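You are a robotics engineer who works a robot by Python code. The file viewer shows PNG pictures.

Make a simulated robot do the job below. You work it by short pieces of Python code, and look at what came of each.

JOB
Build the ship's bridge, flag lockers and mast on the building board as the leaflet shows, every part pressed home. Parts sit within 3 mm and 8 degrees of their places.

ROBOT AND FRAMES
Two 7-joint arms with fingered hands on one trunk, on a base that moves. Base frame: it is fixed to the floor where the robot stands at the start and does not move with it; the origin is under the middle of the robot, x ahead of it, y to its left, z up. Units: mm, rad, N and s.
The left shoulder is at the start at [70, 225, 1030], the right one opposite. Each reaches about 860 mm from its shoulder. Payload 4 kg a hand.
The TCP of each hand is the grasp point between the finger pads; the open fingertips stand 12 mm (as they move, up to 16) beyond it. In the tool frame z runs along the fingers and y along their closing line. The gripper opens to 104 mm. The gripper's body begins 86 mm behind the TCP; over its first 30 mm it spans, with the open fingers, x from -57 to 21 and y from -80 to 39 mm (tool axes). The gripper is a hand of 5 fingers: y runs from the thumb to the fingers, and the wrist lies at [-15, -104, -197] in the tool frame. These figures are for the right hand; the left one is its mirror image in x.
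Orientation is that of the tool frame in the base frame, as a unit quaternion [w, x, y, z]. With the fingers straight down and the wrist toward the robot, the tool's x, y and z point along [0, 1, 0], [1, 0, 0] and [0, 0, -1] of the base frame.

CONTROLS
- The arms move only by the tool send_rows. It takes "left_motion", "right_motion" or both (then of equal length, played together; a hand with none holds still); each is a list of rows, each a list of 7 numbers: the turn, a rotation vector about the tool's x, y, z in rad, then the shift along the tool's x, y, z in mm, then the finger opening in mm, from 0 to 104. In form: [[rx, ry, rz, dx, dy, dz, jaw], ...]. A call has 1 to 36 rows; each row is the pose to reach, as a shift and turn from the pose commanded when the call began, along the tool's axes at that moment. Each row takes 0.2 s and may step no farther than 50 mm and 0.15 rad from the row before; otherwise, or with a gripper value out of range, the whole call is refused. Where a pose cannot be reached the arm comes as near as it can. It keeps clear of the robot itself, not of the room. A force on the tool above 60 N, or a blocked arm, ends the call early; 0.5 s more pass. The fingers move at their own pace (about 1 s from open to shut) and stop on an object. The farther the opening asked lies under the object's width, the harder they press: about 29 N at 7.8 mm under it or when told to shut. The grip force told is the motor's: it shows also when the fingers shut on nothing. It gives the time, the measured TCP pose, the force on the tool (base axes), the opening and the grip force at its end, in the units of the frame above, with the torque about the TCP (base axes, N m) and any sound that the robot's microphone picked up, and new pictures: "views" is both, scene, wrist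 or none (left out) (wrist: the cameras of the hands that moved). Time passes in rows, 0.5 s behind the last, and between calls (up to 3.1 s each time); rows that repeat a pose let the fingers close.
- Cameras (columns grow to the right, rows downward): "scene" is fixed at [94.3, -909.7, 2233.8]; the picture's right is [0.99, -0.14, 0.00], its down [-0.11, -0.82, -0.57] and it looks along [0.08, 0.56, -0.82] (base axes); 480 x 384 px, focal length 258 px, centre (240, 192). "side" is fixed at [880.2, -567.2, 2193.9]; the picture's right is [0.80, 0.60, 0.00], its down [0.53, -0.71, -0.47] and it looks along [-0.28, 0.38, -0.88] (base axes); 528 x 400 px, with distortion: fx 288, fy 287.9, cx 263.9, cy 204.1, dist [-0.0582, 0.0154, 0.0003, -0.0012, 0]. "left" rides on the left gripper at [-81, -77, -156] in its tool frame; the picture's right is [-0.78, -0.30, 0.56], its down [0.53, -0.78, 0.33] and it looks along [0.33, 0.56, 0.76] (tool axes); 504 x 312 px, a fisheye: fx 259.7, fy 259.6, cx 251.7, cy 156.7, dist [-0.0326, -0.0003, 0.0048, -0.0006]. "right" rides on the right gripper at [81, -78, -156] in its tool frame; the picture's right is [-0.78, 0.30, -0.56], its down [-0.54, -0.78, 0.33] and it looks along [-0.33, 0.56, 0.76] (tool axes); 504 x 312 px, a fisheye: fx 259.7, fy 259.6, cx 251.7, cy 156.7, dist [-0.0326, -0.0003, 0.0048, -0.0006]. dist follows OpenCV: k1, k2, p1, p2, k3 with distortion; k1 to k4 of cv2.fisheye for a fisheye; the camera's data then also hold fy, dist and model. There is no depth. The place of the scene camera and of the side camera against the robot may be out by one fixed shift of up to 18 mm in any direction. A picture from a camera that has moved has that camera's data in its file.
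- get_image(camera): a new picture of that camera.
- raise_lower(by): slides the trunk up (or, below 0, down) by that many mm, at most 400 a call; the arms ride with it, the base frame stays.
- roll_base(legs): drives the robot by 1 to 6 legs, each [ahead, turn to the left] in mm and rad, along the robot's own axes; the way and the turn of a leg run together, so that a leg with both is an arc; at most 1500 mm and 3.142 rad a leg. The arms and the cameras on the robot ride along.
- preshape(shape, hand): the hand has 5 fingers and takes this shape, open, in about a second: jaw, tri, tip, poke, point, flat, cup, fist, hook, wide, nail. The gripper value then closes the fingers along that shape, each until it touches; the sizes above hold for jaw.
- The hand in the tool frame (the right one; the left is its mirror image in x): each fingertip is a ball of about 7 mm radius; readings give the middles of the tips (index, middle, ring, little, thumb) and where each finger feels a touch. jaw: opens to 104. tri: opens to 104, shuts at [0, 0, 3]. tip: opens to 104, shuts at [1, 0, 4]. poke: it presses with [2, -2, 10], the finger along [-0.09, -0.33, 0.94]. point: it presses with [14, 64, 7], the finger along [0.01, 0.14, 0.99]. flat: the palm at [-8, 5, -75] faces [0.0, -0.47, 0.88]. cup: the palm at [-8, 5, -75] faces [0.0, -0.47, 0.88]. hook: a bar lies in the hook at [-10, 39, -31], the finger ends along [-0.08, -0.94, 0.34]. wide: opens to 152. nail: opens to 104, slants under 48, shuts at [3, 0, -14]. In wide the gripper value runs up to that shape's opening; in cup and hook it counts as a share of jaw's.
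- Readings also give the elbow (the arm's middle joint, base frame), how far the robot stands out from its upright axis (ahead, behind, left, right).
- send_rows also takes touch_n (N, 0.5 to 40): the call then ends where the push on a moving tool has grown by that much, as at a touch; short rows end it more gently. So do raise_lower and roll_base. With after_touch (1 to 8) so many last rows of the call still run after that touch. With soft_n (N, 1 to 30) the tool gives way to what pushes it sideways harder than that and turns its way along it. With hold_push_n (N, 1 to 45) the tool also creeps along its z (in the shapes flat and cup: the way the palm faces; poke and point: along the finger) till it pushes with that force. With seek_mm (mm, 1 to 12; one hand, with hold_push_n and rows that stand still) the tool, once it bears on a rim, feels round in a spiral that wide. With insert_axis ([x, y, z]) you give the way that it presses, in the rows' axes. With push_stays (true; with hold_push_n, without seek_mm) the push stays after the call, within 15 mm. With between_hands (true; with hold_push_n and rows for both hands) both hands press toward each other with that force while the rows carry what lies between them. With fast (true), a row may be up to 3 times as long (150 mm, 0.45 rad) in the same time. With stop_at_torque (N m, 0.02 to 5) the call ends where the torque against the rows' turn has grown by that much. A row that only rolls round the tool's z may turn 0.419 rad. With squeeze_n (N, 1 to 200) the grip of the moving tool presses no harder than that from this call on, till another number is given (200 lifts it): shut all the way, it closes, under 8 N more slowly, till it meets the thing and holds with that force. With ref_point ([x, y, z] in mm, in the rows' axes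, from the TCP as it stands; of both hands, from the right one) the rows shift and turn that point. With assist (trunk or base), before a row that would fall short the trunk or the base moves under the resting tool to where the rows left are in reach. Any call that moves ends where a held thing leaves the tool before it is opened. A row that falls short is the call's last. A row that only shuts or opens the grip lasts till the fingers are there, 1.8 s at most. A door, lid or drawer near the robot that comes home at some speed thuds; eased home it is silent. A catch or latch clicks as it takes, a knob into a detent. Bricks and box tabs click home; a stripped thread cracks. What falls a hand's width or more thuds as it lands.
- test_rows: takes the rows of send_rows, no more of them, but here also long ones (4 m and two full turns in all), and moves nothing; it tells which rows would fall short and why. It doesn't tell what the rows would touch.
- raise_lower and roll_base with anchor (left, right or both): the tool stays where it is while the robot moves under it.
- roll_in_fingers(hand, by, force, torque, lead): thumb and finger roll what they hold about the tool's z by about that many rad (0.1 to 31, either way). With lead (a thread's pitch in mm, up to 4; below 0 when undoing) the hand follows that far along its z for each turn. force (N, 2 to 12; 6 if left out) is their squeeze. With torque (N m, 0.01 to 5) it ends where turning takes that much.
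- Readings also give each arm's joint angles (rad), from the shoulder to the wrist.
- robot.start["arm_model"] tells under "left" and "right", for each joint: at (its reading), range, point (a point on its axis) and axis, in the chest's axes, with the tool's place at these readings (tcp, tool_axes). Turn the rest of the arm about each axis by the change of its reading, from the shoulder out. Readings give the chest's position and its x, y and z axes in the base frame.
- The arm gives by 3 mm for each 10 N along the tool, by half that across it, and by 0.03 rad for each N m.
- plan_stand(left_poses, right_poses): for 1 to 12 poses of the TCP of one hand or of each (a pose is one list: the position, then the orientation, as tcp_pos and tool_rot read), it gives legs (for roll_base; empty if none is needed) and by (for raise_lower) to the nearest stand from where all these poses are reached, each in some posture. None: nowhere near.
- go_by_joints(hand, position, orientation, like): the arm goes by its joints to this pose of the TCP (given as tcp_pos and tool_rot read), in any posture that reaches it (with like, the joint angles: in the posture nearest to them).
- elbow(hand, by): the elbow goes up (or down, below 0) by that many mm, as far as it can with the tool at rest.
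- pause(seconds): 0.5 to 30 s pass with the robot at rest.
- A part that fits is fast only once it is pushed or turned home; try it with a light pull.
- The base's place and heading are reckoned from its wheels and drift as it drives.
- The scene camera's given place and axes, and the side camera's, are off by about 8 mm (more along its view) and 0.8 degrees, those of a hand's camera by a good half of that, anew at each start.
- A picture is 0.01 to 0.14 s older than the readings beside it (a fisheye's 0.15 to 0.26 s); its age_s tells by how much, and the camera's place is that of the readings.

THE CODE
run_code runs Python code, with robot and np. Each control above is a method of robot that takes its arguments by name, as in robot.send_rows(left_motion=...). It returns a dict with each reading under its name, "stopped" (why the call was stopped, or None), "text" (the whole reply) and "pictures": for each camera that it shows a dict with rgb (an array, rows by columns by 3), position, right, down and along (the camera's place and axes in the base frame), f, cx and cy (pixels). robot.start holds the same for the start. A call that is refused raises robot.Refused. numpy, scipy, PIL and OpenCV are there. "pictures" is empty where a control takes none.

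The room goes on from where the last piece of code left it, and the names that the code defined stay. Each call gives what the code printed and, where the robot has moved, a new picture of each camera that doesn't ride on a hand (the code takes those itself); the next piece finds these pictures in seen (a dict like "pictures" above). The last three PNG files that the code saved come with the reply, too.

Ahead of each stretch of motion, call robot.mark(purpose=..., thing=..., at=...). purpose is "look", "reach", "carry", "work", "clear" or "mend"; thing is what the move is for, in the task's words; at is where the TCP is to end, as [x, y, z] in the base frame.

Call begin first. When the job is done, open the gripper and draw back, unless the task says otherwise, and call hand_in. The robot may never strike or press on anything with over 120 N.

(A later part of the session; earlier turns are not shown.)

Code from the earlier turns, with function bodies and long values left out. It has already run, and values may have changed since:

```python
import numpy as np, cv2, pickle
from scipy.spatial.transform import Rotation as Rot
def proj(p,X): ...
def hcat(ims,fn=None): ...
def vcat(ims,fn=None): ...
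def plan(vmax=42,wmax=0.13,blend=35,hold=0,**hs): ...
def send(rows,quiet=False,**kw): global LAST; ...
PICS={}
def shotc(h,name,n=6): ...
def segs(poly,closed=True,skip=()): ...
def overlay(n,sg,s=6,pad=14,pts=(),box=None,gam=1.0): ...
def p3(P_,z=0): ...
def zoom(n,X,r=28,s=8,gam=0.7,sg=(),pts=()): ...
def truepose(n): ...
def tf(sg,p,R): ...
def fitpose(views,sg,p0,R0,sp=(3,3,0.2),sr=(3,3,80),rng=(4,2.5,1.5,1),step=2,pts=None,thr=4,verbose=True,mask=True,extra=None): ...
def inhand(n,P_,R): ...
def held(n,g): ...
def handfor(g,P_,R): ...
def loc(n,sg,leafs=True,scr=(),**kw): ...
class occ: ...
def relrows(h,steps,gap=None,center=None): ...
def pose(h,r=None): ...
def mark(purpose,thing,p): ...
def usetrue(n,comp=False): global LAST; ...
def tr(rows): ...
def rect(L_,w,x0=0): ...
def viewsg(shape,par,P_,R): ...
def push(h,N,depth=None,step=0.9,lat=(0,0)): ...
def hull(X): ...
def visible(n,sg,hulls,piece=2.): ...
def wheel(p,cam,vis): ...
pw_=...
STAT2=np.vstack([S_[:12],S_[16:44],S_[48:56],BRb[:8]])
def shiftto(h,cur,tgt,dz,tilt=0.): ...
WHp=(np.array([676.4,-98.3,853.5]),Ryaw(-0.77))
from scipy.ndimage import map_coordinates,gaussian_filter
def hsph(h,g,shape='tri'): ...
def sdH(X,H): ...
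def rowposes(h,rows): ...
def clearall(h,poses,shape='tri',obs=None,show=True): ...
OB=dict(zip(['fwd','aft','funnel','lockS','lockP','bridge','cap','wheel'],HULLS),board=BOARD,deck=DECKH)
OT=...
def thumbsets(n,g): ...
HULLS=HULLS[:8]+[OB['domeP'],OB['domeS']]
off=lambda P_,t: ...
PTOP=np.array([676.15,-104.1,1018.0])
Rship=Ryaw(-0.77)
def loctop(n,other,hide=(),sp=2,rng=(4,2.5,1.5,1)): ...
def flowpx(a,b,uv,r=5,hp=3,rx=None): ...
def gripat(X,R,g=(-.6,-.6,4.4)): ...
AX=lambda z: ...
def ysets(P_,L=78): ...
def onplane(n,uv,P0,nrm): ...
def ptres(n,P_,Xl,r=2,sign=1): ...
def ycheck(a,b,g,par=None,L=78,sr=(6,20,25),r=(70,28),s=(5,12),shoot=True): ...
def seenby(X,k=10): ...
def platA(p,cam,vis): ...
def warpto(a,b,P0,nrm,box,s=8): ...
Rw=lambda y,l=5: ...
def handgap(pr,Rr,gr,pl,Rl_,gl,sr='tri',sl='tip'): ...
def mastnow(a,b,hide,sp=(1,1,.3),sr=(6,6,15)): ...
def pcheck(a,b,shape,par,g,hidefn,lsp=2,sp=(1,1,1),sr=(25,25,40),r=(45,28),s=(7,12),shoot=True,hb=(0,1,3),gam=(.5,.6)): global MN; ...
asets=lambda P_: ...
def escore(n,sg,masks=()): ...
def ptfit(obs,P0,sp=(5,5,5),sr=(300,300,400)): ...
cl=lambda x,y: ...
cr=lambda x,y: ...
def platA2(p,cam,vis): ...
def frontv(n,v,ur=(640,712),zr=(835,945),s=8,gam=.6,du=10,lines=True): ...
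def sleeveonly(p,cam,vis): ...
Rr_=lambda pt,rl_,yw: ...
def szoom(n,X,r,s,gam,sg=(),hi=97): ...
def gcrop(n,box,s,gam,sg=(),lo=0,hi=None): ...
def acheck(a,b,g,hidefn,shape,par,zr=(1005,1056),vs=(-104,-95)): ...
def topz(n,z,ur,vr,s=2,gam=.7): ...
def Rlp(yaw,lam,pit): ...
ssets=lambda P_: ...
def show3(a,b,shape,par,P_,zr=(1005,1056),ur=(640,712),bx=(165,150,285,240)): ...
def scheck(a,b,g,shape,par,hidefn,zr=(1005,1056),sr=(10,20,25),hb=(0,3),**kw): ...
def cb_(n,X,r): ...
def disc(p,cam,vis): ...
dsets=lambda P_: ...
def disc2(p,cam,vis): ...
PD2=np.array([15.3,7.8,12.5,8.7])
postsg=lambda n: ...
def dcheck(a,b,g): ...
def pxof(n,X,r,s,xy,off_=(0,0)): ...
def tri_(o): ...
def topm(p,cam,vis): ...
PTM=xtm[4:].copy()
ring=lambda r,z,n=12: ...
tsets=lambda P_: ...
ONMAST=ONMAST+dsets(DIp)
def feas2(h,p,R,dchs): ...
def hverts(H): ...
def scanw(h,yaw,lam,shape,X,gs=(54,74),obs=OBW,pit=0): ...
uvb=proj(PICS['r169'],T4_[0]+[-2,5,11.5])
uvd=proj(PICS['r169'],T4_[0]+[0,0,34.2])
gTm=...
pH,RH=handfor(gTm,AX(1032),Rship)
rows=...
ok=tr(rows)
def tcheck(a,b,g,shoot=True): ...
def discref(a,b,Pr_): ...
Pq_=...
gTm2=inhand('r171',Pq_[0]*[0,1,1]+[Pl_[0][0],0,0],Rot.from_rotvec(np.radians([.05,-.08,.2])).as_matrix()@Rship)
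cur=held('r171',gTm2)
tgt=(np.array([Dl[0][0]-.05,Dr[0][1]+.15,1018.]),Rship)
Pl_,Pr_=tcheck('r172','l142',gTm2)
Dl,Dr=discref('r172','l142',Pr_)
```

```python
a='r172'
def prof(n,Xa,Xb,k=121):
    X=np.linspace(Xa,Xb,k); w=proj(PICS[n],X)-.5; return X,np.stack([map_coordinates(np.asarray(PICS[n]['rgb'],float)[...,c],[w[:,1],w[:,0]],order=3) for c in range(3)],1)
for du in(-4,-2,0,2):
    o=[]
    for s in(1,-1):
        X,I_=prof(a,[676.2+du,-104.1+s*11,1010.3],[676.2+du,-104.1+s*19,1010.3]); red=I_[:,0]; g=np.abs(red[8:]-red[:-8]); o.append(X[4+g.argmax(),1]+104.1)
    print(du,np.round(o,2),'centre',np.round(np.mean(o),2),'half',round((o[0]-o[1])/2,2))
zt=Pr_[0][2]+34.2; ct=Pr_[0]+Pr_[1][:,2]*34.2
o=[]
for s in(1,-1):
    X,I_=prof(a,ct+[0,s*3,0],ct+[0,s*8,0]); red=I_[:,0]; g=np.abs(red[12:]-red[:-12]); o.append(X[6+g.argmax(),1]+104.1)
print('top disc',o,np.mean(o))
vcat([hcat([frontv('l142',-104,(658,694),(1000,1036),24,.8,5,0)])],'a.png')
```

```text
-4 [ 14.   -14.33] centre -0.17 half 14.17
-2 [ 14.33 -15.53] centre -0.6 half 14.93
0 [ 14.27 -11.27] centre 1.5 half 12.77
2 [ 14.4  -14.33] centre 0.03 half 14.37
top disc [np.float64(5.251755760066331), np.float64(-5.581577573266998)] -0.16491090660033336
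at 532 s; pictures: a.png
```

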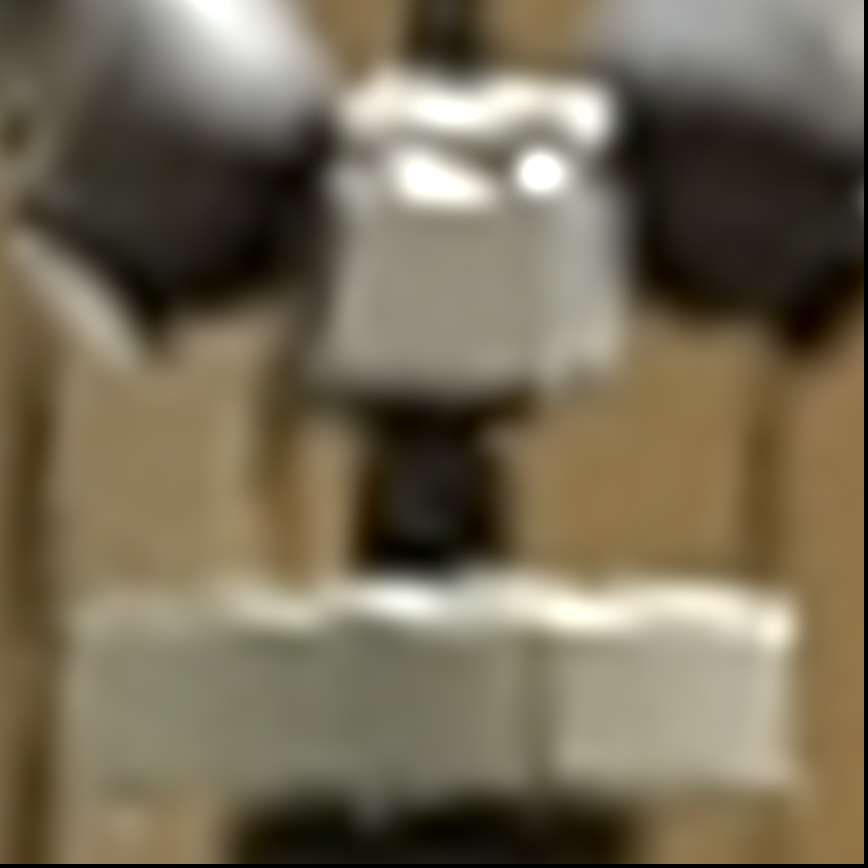

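```python
usetrue('r172')
mark('carry','topmast',pose('right')[0]+[.7,-.15,-9])
zs=[.1,.6]+list(np.arange(1.8,7.5,1.1))
r=send(relrows('right',[([.7,-.15,-z],None) for z in zs]),touch_n=1.6)
print([l for l in r['text'].split('\n') if 'heard' in l])
Pl_,Pr_=tcheck('r173','l143',gTm2); Dl,Dr=discref('r173','l143',Pr_)
print('rel u',Pl_[0][0]-Dl[0][0],'rel v',Pr_[0][1]-Dr[0][1],'height over disc top',Pl_[0][2]-Dl[0][2]-12.5)
```

```text
true r172 [ 676.25 -106.36 1030.9 ] [-3.53 -0.4  21.64]
t 533.9 stopped  
  right T [ 677.09 -107.09 1025.4 ] ypr [-3.55 -0.42 21.75] F [ 1.18 -0.22  1.2 ] Fm  gap 10.5 grip 7.0 q [1.81, 0.408, -1.595, 1.97, 1.1, -1.281, 1.852] 
   touch [[1.7, 6.5, 4.1], None, None, None, [1.2, -5.6, 3.1]]
[]
loc r173 leaf 25 screws 5 edges 188 0.18 shift [ 0.19 -1.52 -0.15] [-1.25 -1.3   0.57] tcp true [ 677.43 -106.82 1024.11] read [ 677.09 -107.09 1025.4 ] [ 677.   -105.12 1024.13]
loc l143 leaf 7 screws 8 edges 190 0.2 shift [-0.94  1.11  1.47] [4.96 1.15 1.71] tcp true [779.83 -12.96 940.36] read [780.57 -14.17 940.2 ] [780.53 -14.5  939.84]
loc r173 leaf 25 screws 5 edges 188 0.19 shift [ 0.1  -1.56 -0.22] [-1.18 -1.52  0.65] tcp true [ 677.38 -106.85 1024.06] read [ 677.09 -107.09 1025.4 ] [ 677.   -105.12 1024.13]
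loc l143 leaf 7 screws 7 edges 192 0.19 shift [-0.92  1.07  1.69] [5.6  1.23 1.7 ] tcp true [779.84 -12.97 940.46] read [780.57 -14.17 940.2 ] [780.53 -14.5  939.84]
held (array([ 0.77, -0.82, -5.76]), array([ 0.17, -0.14,  0.27]))
left (array([ 0.63, -0.82, -7.05]), array([0.17, 0.22, 0.27]))
right (array([ 0.78, -0.74, -7.05]), array([0.57, 0.3 , 0.84]))
pose [ 675.74 -105.32  998.04] ypr [-0.77  0.09 -0.01] d [-1.08 -1.12 -0.    0.01 -0.    0.  ] sd [0.13 0.08 0.01 1.   1.   1.  ] [(42, 0.12)]
disc left [ 0.61 -0.    0.44] right [-0.46 -1.12  0.44]
rel u -0.02931919172522157 rel v 0.4826177975970154 height over disc top 0.40569526926810795
at 534 s; pictures: scene, side, a.png
```

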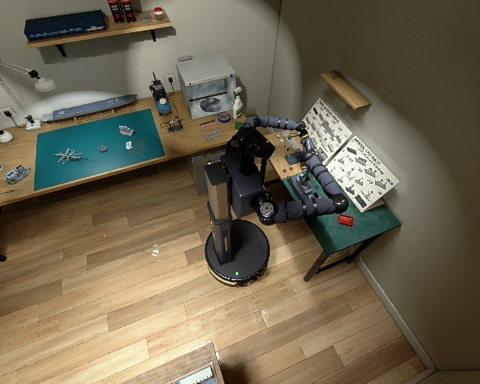

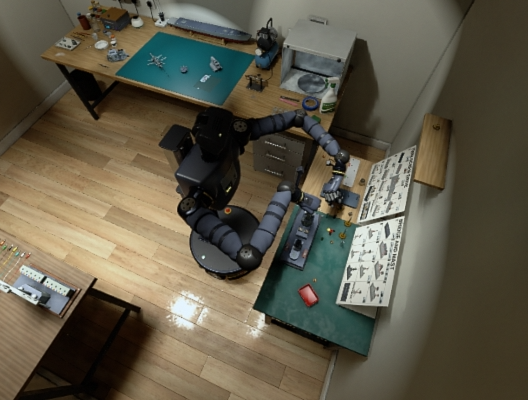

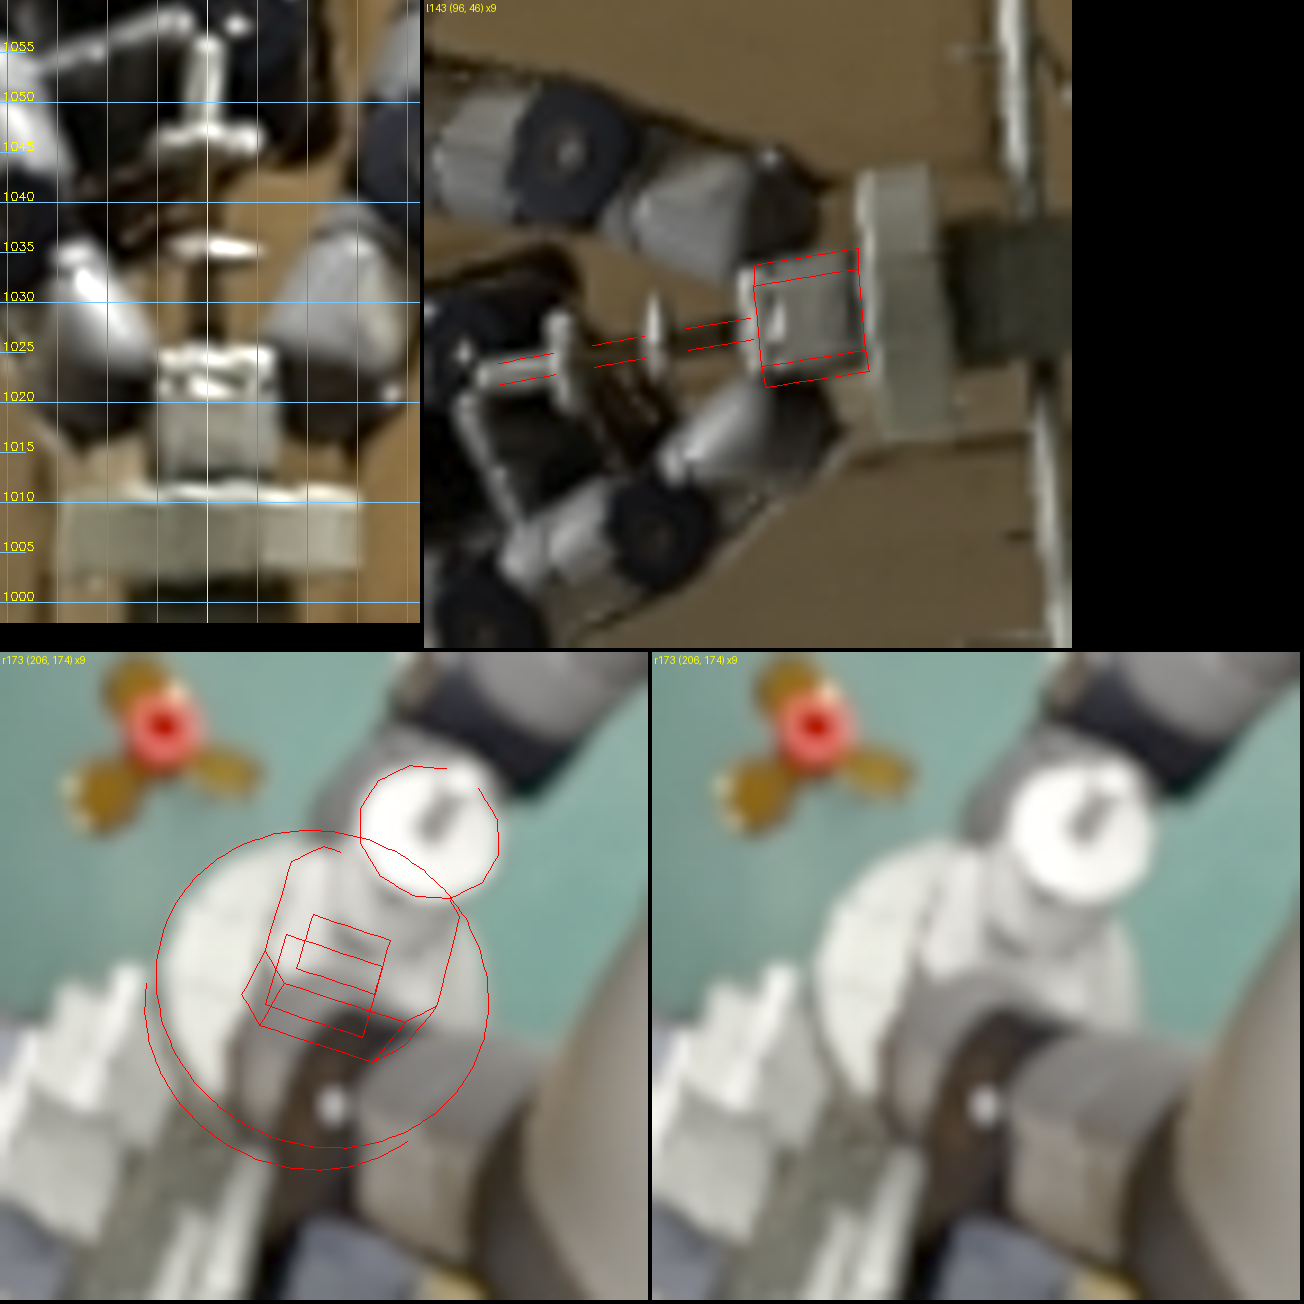

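```python
usetrue('r173')
mark('work','topmast',pose('right')[0]+[0,0,-3])
r=push('right',4.6,depth=6.3,step=.7,lat=(0,0))
print([l for l in r['text'].split('\n') if 'heard' in l or 'mean' in l])
Pl_,Pr_=tcheck('r174','l144',gTm2)
```

```text
true r173 [ 677.38 -106.85 1024.06] [-3.55 -0.43 21.71]
t 536.2 stopped stopped in row 9 (right hand): the force on the tool changed by as much as was asked; the  HEARD snap
  right T [ 676.77 -108.25 1022.8 ] ypr [-3.55 -0.42 21.75] F [-0.44 -0.09  2.2 ] Fm  gap 10.9 grip 7.1 q [1.803, 0.41, -1.595, 1.97, 1.094, -1.281, 1.85] 
   touch [[1.2, 6.2, 4.1], None, None, None, [0.8, -6.1, 3.3]]
moved [-0.61 -1.4  -1.26]
['heard: snap']
loc r174 leaf 25 screws 5 edges 191 0.21 shift [-2.2  -1.26  0.09] [ 1.14 -2.7   0.41] tcp true [ 677.15 -106.97 1021.72] read [ 676.77 -108.25 1022.8 ] [ 678.86 -105.94 1021.44]
loc l144 leaf 7 screws 6 edges 194 0.19 shift [-1.12  2.35  0.97] [ 2.79 -0.97  0.49] tcp true [779.73 -12.9  940.02] read [780.37 -14.12 940.2 ] [780.71 -15.45 939.42]
loc r174 leaf 25 screws 5 edges 193 0.19 shift [-2.36 -1.34 -0.05] [ 1.3  -3.11  0.5 ] tcp true [ 677.08 -107.01 1021.6 ] read [ 676.77 -108.25 1022.8 ] [ 678.86 -105.94 1021.44]
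loc l144 leaf 7 screws 8 edges 197 0.2 shift [-1.3   2.08  1.3 ] [ 4.42 -1.5   0.83] tcp true [779.64 -13.05 940.13] read [780.37 -14.12 940.2 ] [780.71 -15.45 939.42]
held (array([ 0.48, -0.97, -8.21]), array([ 0.21, -0.21,  0.28]))
left (array([ 0.95, -0.97, -7.24]), array([ 0.21, -0.94,  0.28]))
right (array([ 0.48, -1.02, -7.25]), array([-0.4 , -1.09,  0.43]))
at 536 s; pictures: scene, side, a.png
```

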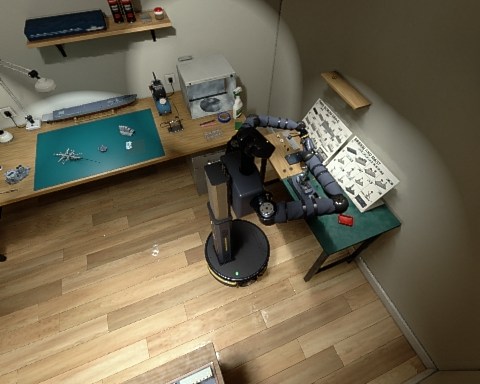

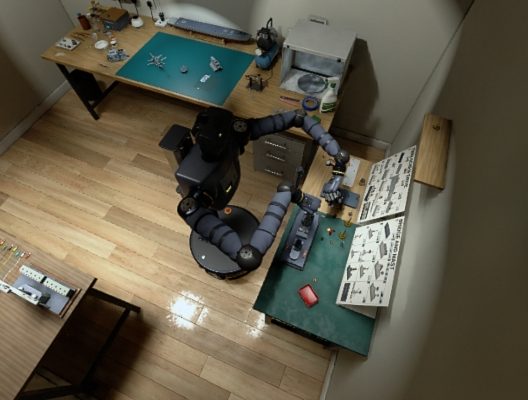

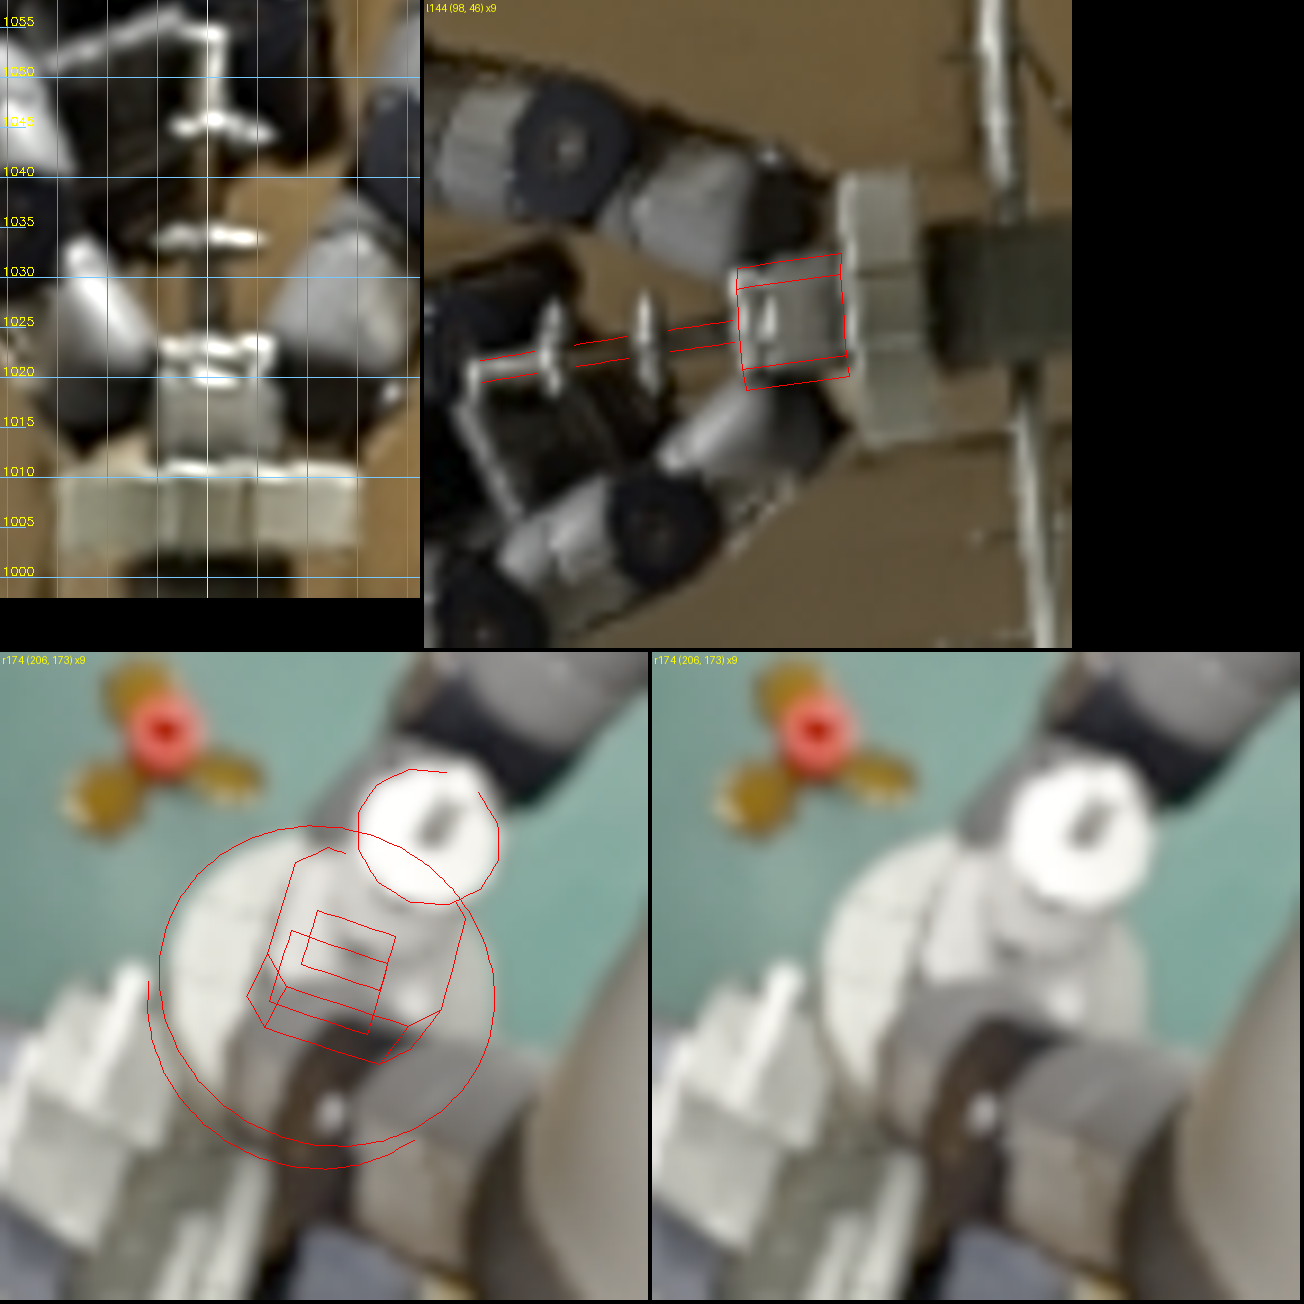

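```python
usetrue('r174')
mark('work','topmast',pose('right')[0]+[0,0,5])
r=send(relrows('right',[([0,0,.5],None),([0,0,.9],None),([0,0,.9],None),([0,0,.9],None)]))
shotc('left','l145',6)
r=send(relrows('right',[([0,0,z],None) for z in np.arange(.6,4.9,.6)]),touch_n=1.9)
print([l for l in r['text'].split('\n') if 'heard' in l or 'mean' in l])
shotc('left','l146',6); shotc('right','r175',4)
for n in('l145','l146'): loc(n,visible(n,STAT2,HULLS),True,sp=2,rng=(3,2,1.5,1))
def stackflow(a,b):
    for k,X,rr in (('topmast',[676.2,-97,1018],5),('disc',[665,-95,1007],5),('longyard',[668,-104,948],5),('platB',[668,-70,920],4),('mast',[668,-95,880],5),('domeP',[658.5,-83,885],6),('wheelh',[676,-70,862],6),('wheelh2',[653,-74,862],5),('bridge',[660,-78,836],6),('lamp',[677,-50,835],5),('deck',[660,-45,817],5)):
        X=np.array(X,float); uv=proj(PICS[a],X); f_,e_=flowpx(a,b,uv,r=rr); J=np.array([proj(PICS[a],X+e)-uv for e in([1,0,0],[0,0,1])]).T
        print('%9s'%k,'du,dz',np.round(np.linalg.solve(J,f_),2),'+-',np.round(e_,2))
stackflow('l145','l146')
vcat([hcat([frontv(n,-85,(636,716),(810,1060),s=4,lines=False) for n in('l145','l146')])],'a.png')
```

```text
true r174 [ 677.08 -107.01 1021.6 ] [-3.54 -0.5  21.76]
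t 537.1 stopped  
  right T [ 676.74 -108.34 1023.1 ] ypr [-3.53 -0.33 21.68] F [0.05 0.19 1.2 ] Fm [-0.18  0.39  1.78] gap 10.9 grip 6.8 q [1.805, 0.41, -1.595, 1.97, 1.096, -1.283, 1.85] 
   touch [[0.5, 6.9, 3.4], None, None, None, [1.1, -5.6, 2.4]]
t 539.2 stopped  
  right T [ 677.83 -107.39 1027.3 ] ypr [-3.53 -0.33 21.68] F [ 0.64  0.45 -0.5 ] Fm  gap 9.4 grip 7.4 q [1.81, 0.41, -1.587, 1.969, 1.105, -1.286, 1.843] 
   touch [[1.0, 5.8, 3.6], None, None, None, [0.7, -7.7, 3.2]]
[]
loc l145 leaf 6 screws 6 edges 161 0.17 shift [-1.4   2.43  1.22] [ 3.14 -1.56  0.68] tcp true [779.73 -12.82 940.37] read [780.5  -14.05 940.3 ] [780.93 -15.49 939.52]
loc l146 leaf 6 screws 8 edges 171 0.19 shift [-1.66  2.11  1.21] [ 4.05 -2.06  1.48] tcp true [779.8  -13.07 940.02] read [780.69 -14.1  940.2 ] [781.1  -15.56 939.29]
  topmast du,dz [ 2.21 -1.37] +- [0.42 0.5 ]
     disc du,dz [-0.85  2.52] +- [0.08 0.15]
 longyard du,dz [-0.12  2.67] +- [0.07 0.1 ]
    platB du,dz [0.58 0.81] +- [0.38 0.2 ]
     mast du,dz [-0.51  2.71] +- [0.22 0.27]
    domeP du,dz [0.37 2.36] +- [0.11 0.1 ]
   wheelh du,dz [0.72 2.12] +- [0.13 0.17]
  wheelh2 du,dz [0.37 2.2 ] +- [0.09 0.08]
   bridge du,dz [-0.54 -0.25] +- [0.28 0.21]
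     lamp du,dz [-0.23  0.13] +- [0.11 0.09]
     deck du,dz [-0.16  0.11] +- [0.04 0.04]
at 539 s; pictures: scene, side, a.png
```

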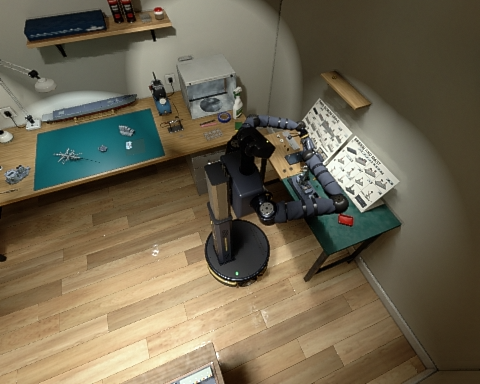

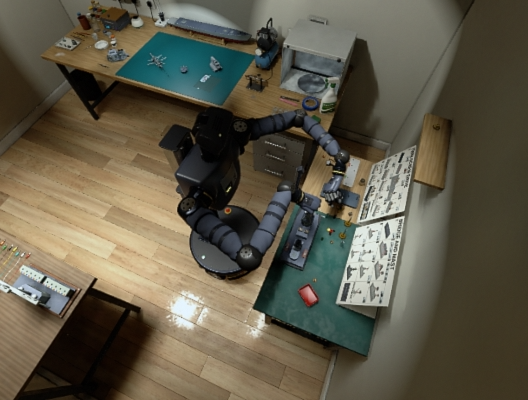

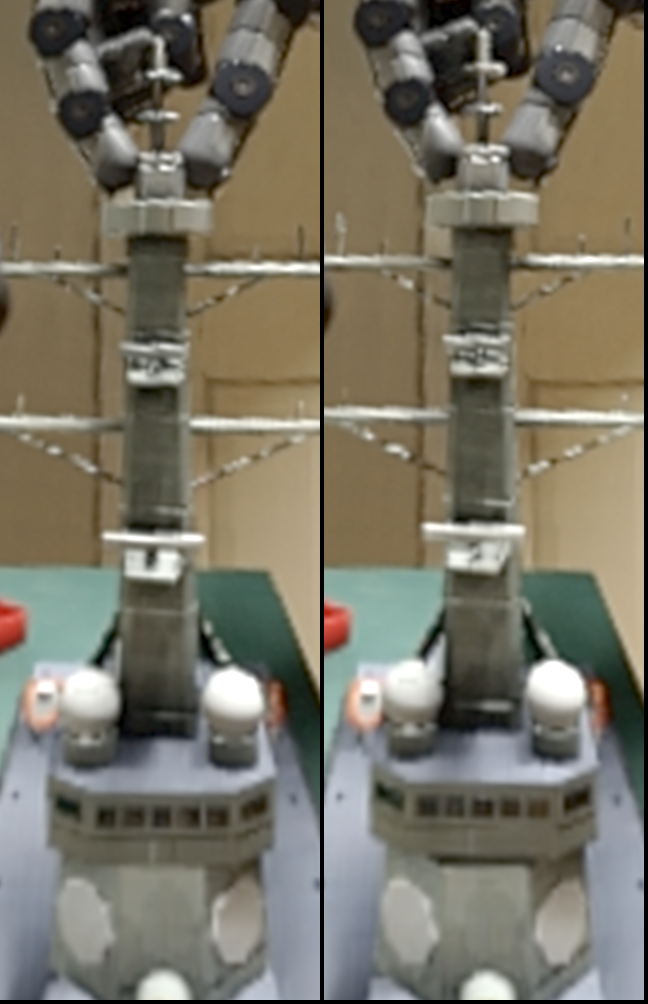

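```python
mark('mend','wheelhouse',pose('right')[0]+[0,0,-4])
zs=[.9,1.7,1.7]+list(np.arange(.8,-8.1,-.8))
r=send(relrows('right',[([0,0,z],None) for z in zs]),touch_n=5.2)
print([l for l in r['text'].split('\n') if 'heard' in l or 'mean' in l or 'stopped' in l])
shotc('left','l147',6); shotc('right','r176',4); loc('l147',visible('l147',STAT2,HULLS),True,sp=2,rng=(3,2,1.5,1))
stackflow('l145','l147')
vcat([hcat([frontv(n,-85,(636,716),(810,1060),s=4,lines=False) for n in('l145','l146','l147')])],'a.png')
```

```text
t 542.9 stopped stopped in row 15 (right hand): the force on the tool changed by as much as was asked; the 
  right T [ 676.4  -107.32 1022.8 ] ypr [-3.6  -0.32 21.69] F [-0.01  0.73  2.1 ] Fm  gap 10.2 grip 7.4 q [1.799, 0.41, -1.59, 1.974, 1.093, -1.286, 1.848] 
   touch [[1.3, 6.1, 3.9], None, None, None, [0.9, -6.4, 3.7]]
["stopped in row 15 (right hand): the force on the tool changed by as much as was asked; the commanded pose now lies on the row's line, as far along as the tool got"]
loc l147 leaf 7 screws 5 edges 163 0.16 shift [-1.35  2.4   0.68] [ 1.85 -1.42  0.67] tcp true [779.65 -12.9  939.93] read [780.4  -14.02 940.2 ] [780.81 -15.48 939.42]
  topmast du,dz [-0.04  0.08] +- [0.18 0.19]
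     disc du,dz [-0.41  0.2 ] +- [0.08 0.17]
 longyard du,dz [-0.28  0.27] +- [0.05 0.09]
    platB du,dz [ 0.01 -0.04] +- [0.25 0.14]
     mast du,dz [ 0.15 -0.08] +- [0.25 0.21]
    domeP du,dz [0.05 0.19] +- [0.05 0.06]
   wheelh du,dz [0.07 0.24] +- [0.09 0.11]
  wheelh2 du,dz [0.1  0.28] +- [0.07 0.07]
   bridge du,dz [ 0.19 -0.45] +- [0.24 0.18]
     lamp du,dz [0.03 0.21] +- [0.07 0.06]
     deck du,dz [0.2  0.05] +- [0.04 0.05]
at 543 s; pictures: scene, side, a.png
```

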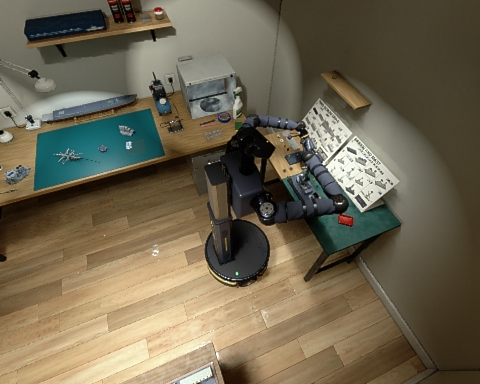

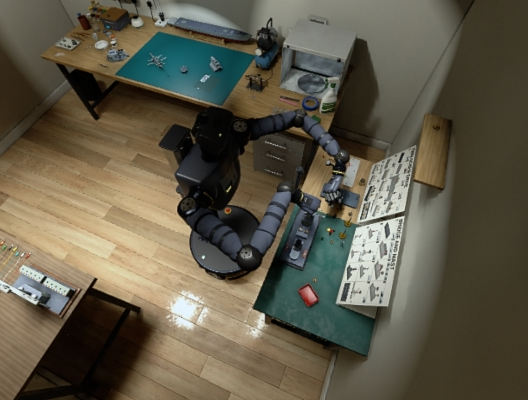

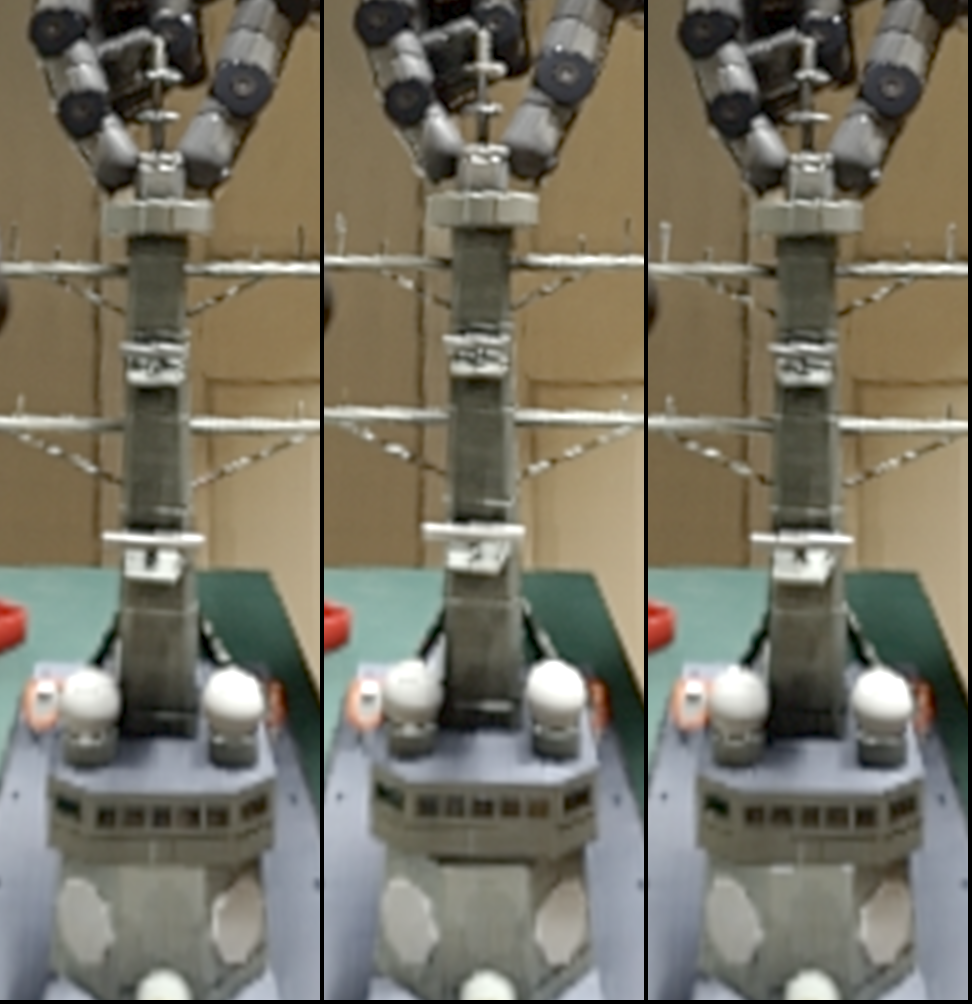

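```python
TMp=(AX(1010.6),Rship); ONMAST=ONMAST+tsets(TMp)
for k,s_ in zip(['tm_d2','tm_d1','tm_pole','tm_block'],tsets(TMp)): OB[k]=hull(s_)
OBW={k:H for k,H in OB.items() if k not in('wheel',)}
def scanw2(h,yaw,lam,shape,X,gs=(51,72),pit=0):
    R_=Rlp(yaw,lam,pit); p_=gripat(X,R_,(0,-.3,3.6)); o=[]
    for g in gs:
        S2=hsph(h,g,shape); Y=p_+S2[:,:3]@R_.T; ds=[]
        for k,H in OB.items():
            d=sdH(Y,H)-S2[:,3]
            if k in('wheel','bridge'): d=np.where((S2[:,2]>-12)&(abs(S2[:,1])>15),99,d)
            ds.append((round(float(d.min())),k,S2[d.argmin(),:3].round().astype(int).tolist()))
        o.append(sorted(ds)[:3])
    return p_,R_,o
for shape,lams,vs_ in(('tip',(-35,-45,-55),(-104,-110,-116)),('tri',(-32,-40),(-102,-108))):
  for lam in lams:
    for v_ in vs_:
        p_,R_,o=scanw2('right',-.77,lam,shape,[676.4,v_,861.5]); print(shape,lam,v_,o[0],o[1][0])
```

```text
tip -35 -104 [(-1, 'strut', [-10, 12, -27]), (3, 'wheel', [-10, 12, -27]), (7, 'collar', [-10, 12, -27])] (-1, 'strut', [-10, 12, -27])
tip -35 -110 [(-1, 'strut', [0, -34, 3]), (3, 'wheel', [-10, 12, -27]), (13, 'collar', [-10, 12, -27])] (3, 'wheel', [-10, 12, -27])
tip -35 -116 [(-1, 'strut', [0, -34, 3]), (5, 'wheel', [0, -43, -17]), (14, 'collar', [0, -34, 3])] (6, 'strut', [0, -45, 3])
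tip -45 -104 [(-1, 'wheel', [-10, 12, -27]), (0, 'strut', [-10, 12, -27]), (10, 'collar', [-10, 12, -27])] (-1, 'wheel', [-10, 12, -27])
tip -45 -110 [(-1, 'strut', [0, -34, 3]), (4, 'wheel', [-10, 12, -27]), (14, 'bridge', [0, -43, -17])] (4, 'wheel', [-10, 12, -27])
tip -45 -116 [(-1, 'strut', [0, -34, 3]), (4, 'wheel', [0, -44, -27]), (14, 'collar', [0, -34, 3])] (6, 'strut', [0, -45, 3])
tip -55 -104 [(0, 'strut', [-10, 12, -27]), (0, 'wheel', [-10, 12, -27]), (5, 'cap', [-36, 0, -108])] (0, 'strut', [-10, 12, -27])
tip -55 -110 [(0, 'strut', [0, -34, 3]), (3, 'wheel', [1, -45, -36]), (4, 'cap', [-36, 0, -108])] (4, 'cap', [-36, 0, -108])
tip -55 -116 [(0, 'strut', [0, -34, 3]), (4, 'cap', [-36, 0, -108]), (4, 'wheel', [0, -44, -27])] (4, 'cap', [-36, 0, -108])
tri -32 -102 [(2, 'strut', [0, -37, -4]), (4, 'domeS', [9, 32, 4]), (5, 'wheel', [0, -43, -17])] (6, 'strut', [0, -45, 3])
tri -32 -108 [(-1, 'strut', [0, -34, 3]), (5, 'wheel', [0, -43, -17]), (8, 'domeS', [9, 32, 4])] (6, 'strut', [0, -45, 3])
tri -40 -102 [(1, 'strut', [0, -37, -4]), (4, 'domeS', [9, 32, 4]), (4, 'wheel', [0, -44, -27])] (6, 'strut', [0, -45, 3])
tri -40 -108 [(-1, 'strut', [0, -34, 3]), (4, 'wheel', [0, -44, -27]), (8, 'domeS', [9, 32, 4])] (6, 'strut', [0, -45, 3])
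at 543 s; pictures: none, as the robot has not moved
```

```python
loctop('r176','l147',tsets(TMp),2,(3,2,1.5,1))
mark('clear','topmast',pose('right')[0])
r=send({'right_motion':[[0,0,0,0,0,0,32]]*2})
shotc('right','r177',4); shotc('left','l148',6); loc('l148',visible('l148',STAT2,HULLS),True,sp=2,rng=(3,2,1.5,1)); loctop('r177','l148',tsets(TMp),2,(3,2,1.5,1))
stackflow('l147','l148')
usetrue('r177'); p0,R0=pose('right')
pW,RW,o=scanw2('right',-.77,-42,'tip',[676.4,-111,861.5]); print(o)
pWh=pW-RW[:,2]*32
rows=plan(vmax=36,wmax=.1,blend=26,hold=1,right=[(p0+[0,-28,10],R0,36),(np.array([676,-178,1005.]),Rlp(-1.5,-29,0),60),(pW-RW[:,2]*85+[0,-5,0],RW,78),(pWh,RW,78)])
ok=tr(rows); o=clearall('right',rowposes('right',rows),'tip',obs=OB|OT)
```

```text
loc r176 leaf 25 screws 5 edges 185 0.2 shift [-0.36 -0.19 -0.42] [ 1.25 -2.03  2.2 ] tcp true [ 676.31 -107.1  1021.76] read [ 676.4  -107.32 1022.8 ] [ 676.25 -107.29 1022.06]
t 544.6 stopped  
  right T [ 678.26 -106.58 1021.6 ] ypr [-3.67 -0.22 21.61] F [-0.41  0.01 -0.2 ] Fm [-0.14 -0.1   0.92] gap 32.1 grip 0.1 q [1.798, 0.41, -1.59, 1.974, 1.091, -1.286, 1.85] 
   touch None
loc l148 leaf 7 screws 7 edges 159 0.17 shift [-1.42  2.41  0.96] [ 2.45 -1.59  0.67] tcp true [779.79 -12.9  940.12] read [780.59 -14.07 940.2 ] [781.   -15.53 939.42]
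loc r177 leaf 25 screws 5 edges 187 0.17 shift [-0.26 -1.42 -1.52] [-0.21 -1.87  1.28] tcp true [ 676.44 -106.91 1020.69] read [ 678.26 -106.58 1021.6 ] [ 676.34 -105.55 1022.07]
  topmast du,dz [0.21 0.03] +- [0.1  0.13]
     disc du,dz [-0.54 -0.17] +- [0.13 0.28]
 longyard du,dz [-0.09 -0.09] +- [0.04 0.08]
    platB du,dz [-0.31 -0.03] +- [0.18 0.1 ]
     mast du,dz [-0.36 -0.12] +- [0.13 0.08]
    domeP du,dz [-0.14 -0.03] +- [0.04 0.05]
   wheelh du,dz [-0.02 -0.12] +- [0.07 0.08]
  wheelh2 du,dz [-0.2   0.07] +- [0.11 0.1 ]
   bridge du,dz [-0.32 -0.25] +- [0.1  0.08]
     lamp du,dz [-0.13 -0.11] +- [0.07 0.06]
     deck du,dz [-0.27 -0.03] +- [0.05 0.06]
true r177 [ 676.44 -106.91 1020.69] [-3.56 -0.45 21.66]
[[(-1, 'strut', [0, -34, 3]), (4, 'wheel', [-10, 12, -27]), (14, 'collar', [0, -34, 3])], [(4, 'wheel', [-10, 12, -27]), (6, 'strut', [0, -45, 3]), (16, 'collar', [-10, 12, -27])]]
9 rows; every row is in reach
[ 676. -124. 1027.] [ 0.03  0.37 -0.93] 34 (6, 'disc', [0, -26, 3])
[ 676. -150. 1022.] [ 0.02  0.41 -0.91] 44 (24, 'sleeveS', [0, -31, 3])
[ 676. -175. 1004.] [ 0.01  0.49 -0.87] 59 (49, 'sleeveY', [0, -39, 3])
[ 676. -177.  974.] [ 0.01  0.56 -0.83] 67 (51, 'sleeveY', [0, -43, 3])
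[ 676. -176.  944.] [ 0.01  0.63 -0.77] 74 (50, 'sleeveY', [0, -46, 3])
[ 676. -164.  917.] [ 0.01  0.67 -0.74] 78 (36, 'wheel', [0, -48, 3])
[ 676. -145.  898.] [ 0.01  0.67 -0.74] 78 (17, 'wheel', [0, -48, 3])
[ 676. -135.  888.] [ 0.01  0.67 -0.74] 78 (10, 'wheel', [0, 46, 4])
[ 676. -135.  888.] [ 0.01  0.67 -0.74] 78 (10, 'wheel', [0, 46, 4])
at 545 s; pictures: scene, side
```

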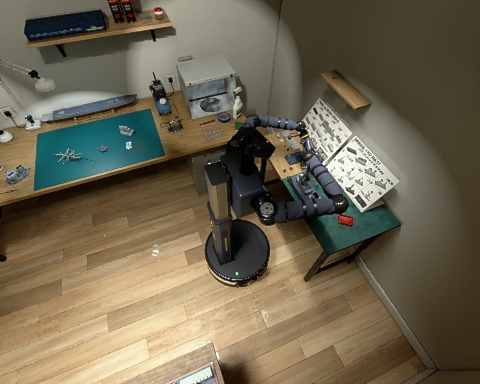

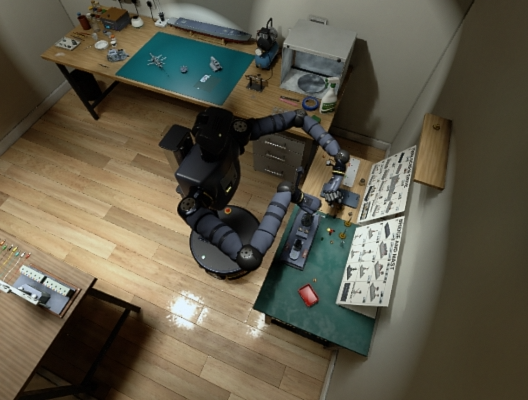

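```python
if ok:
    mark('mend','wheelhouse',pWh); r=send(rows); print(r['right_fingertips'])
    shotc('right','r178',4); shotc('left','l149',6)
    loctop('r178','l149',(),3,(5,3,2,1.5,1)); loctop('l149','r178',(),2,(3,2,1.5,1))
    tp_,Rt2=truepose('r178'); tips_=[tp_+Rt2@np.array(t) for t in r['right_fingertips']]; print(np.round(tips_,1))
    vcat([hcat([overlay('r178',list(visible('r178',STAT2,HULLS))+list(tf(viewsg(wheel,pw_,*WHp)('r178'),*WHp)),2,box=(0,0,504,312)),frontv('l149',-135,(606,746),(830,934),s=6,du=10)])],'a.png')
```

```text
t 546.8 stopped  
  right T [ 676.08 -136.35  888.6 ] ypr [-0.92  0.29 41.79] F [ 0.68  0.23 -0.2 ] Fm  gap 79.8 grip 0.1 q [1.306, 0.682, -1.618, 2.061, 0.541, -0.827, 1.988] 
   touch None
[[0.1, 45.4, 4.1], [-9.5, -3.1, -46.5], [-24.0, -7.1, -55.6], [-37.4, -7.5, -62.1], [0.3, -46.6, 2.9]]
loc r178 leaf 21 screws 3 edges 169 0.19 shift [-0.12  0.03  0.71] [-1.43  2.56  2.68] tcp true [ 676.02 -133.74  889.14] read [ 676.08 -136.35  888.6 ] [ 676.73 -133.72  888.69]
loc l149 leaf 6 screws 7 edges 178 0.19 shift [-1.13  2.15  2.16] [ 3.53 -1.58  0.36] tcp true [779.98 -13.   941.02] read [780.5  -14.05 940.1 ] [780.97 -15.39 939.29]
[[ 721.4 -131.5  885.8]
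 [ 672.6 -171.7  917.6]
 [ 668.4 -188.5  914.8]
 [ 667.8 -202.8  910.8]
 [ 629.4 -131.   887.5]]
at 547 s; pictures: scene, side, a.png
```

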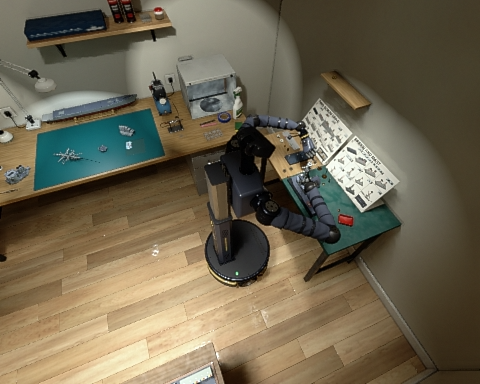

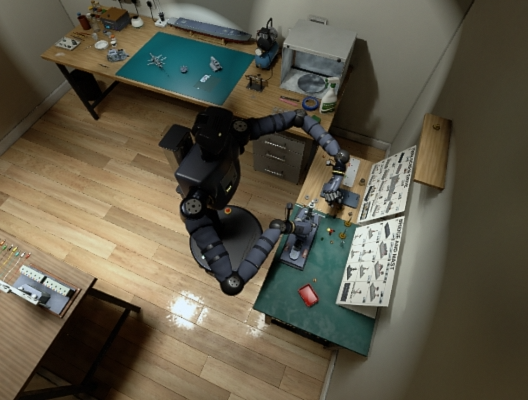

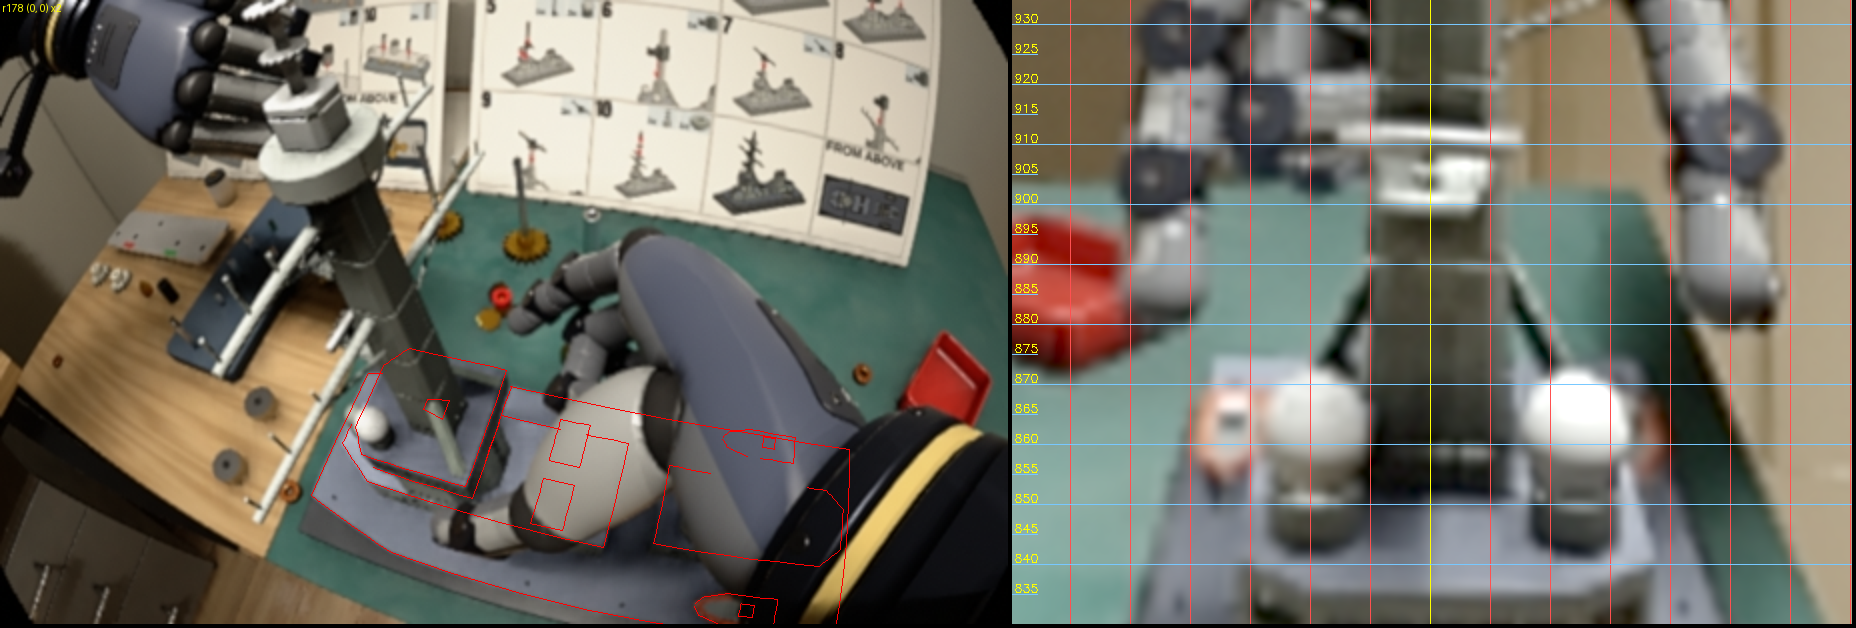

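```python
usetrue('r178'); p0,R0=pose('right')
d=pW+[.2,-.5,.3]-p0; print(d)
st=[(d*f_,None,g) for f_,g in((.16,77),(.32,75),(.48,73),(.64,71),(.78,70),(.9,69),(1,68))]
mark('mend','wheelhouse',pW); r=send(relrows('right',st),touch_n=1.6); print(r['right_fingertips'])
shotc('right','r179',4); shotc('left','l150',6)
loctop('r179','l150',(),3,(5,3,2,1.5,1)); loctop('l150','r179',(),2,(3,2,1.5,1))
tp_,Rt2=truepose('r179'); tips_=[tp_+Rt2@np.array(t) for t in r['right_fingertips']]; print(np.round(tips_,1))
vcat([hcat([overlay('r179',list(tf(viewsg(wheel,pw_,*WHp)('r179'),*WHp)),5,box=(160,140,320,265)),frontv('l150',-111,(616,736),(820,924),s=6,du=10)])],'a.png')
```

```text
true r178 [ 676.02 -133.74  889.14] [-0.73  0.39 41.62]
[  0.85  19.83 -24.66]
t 548.7 stopped  
  right T [ 677.28 -115.53  865.9 ] ypr [-0.73  0.32 41.72] F [-0.19  0.05  0.9 ] Fm  gap 69.3 grip 0.1 q [1.239, 0.613, -1.616, 2.007, 0.463, -0.838, 2.012] 
   touch None
[[0.3, 40.5, 3.5], [-9.3, -2.6, -47.0], [-24.0, -7.1, -55.6], [-36.7, -9.3, -61.8], [0.1, -39.7, 3.5]]
loc r179 leaf 18 screws 3 edges 134 0.19 shift [ 0.57 -0.5  -0.57] [-0.71 -2.27  1.09] tcp true [ 677.04 -114.79  864.87] read [ 677.28 -115.53  865.9 ] [ 676.11 -114.26  865.3 ]
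loc l150 leaf 6 screws 4 edges 140 0.18 shift [-1.08  2.44  1.14] [ 2.24 -0.71  0.09] tcp true [780.01 -12.84 940.13] read [780.59 -14.07 940.1 ] [781.03 -15.43 939.29]
[[ 717.6 -112.8  862.3]
 [ 674.1 -152.9  893.8]
 [ 669.3 -169.6  890.5]
 [ 666.9 -183.1  886.7]
 [ 637.4 -111.9  862.5]]
at 549 s; pictures: scene, side, a.png
```

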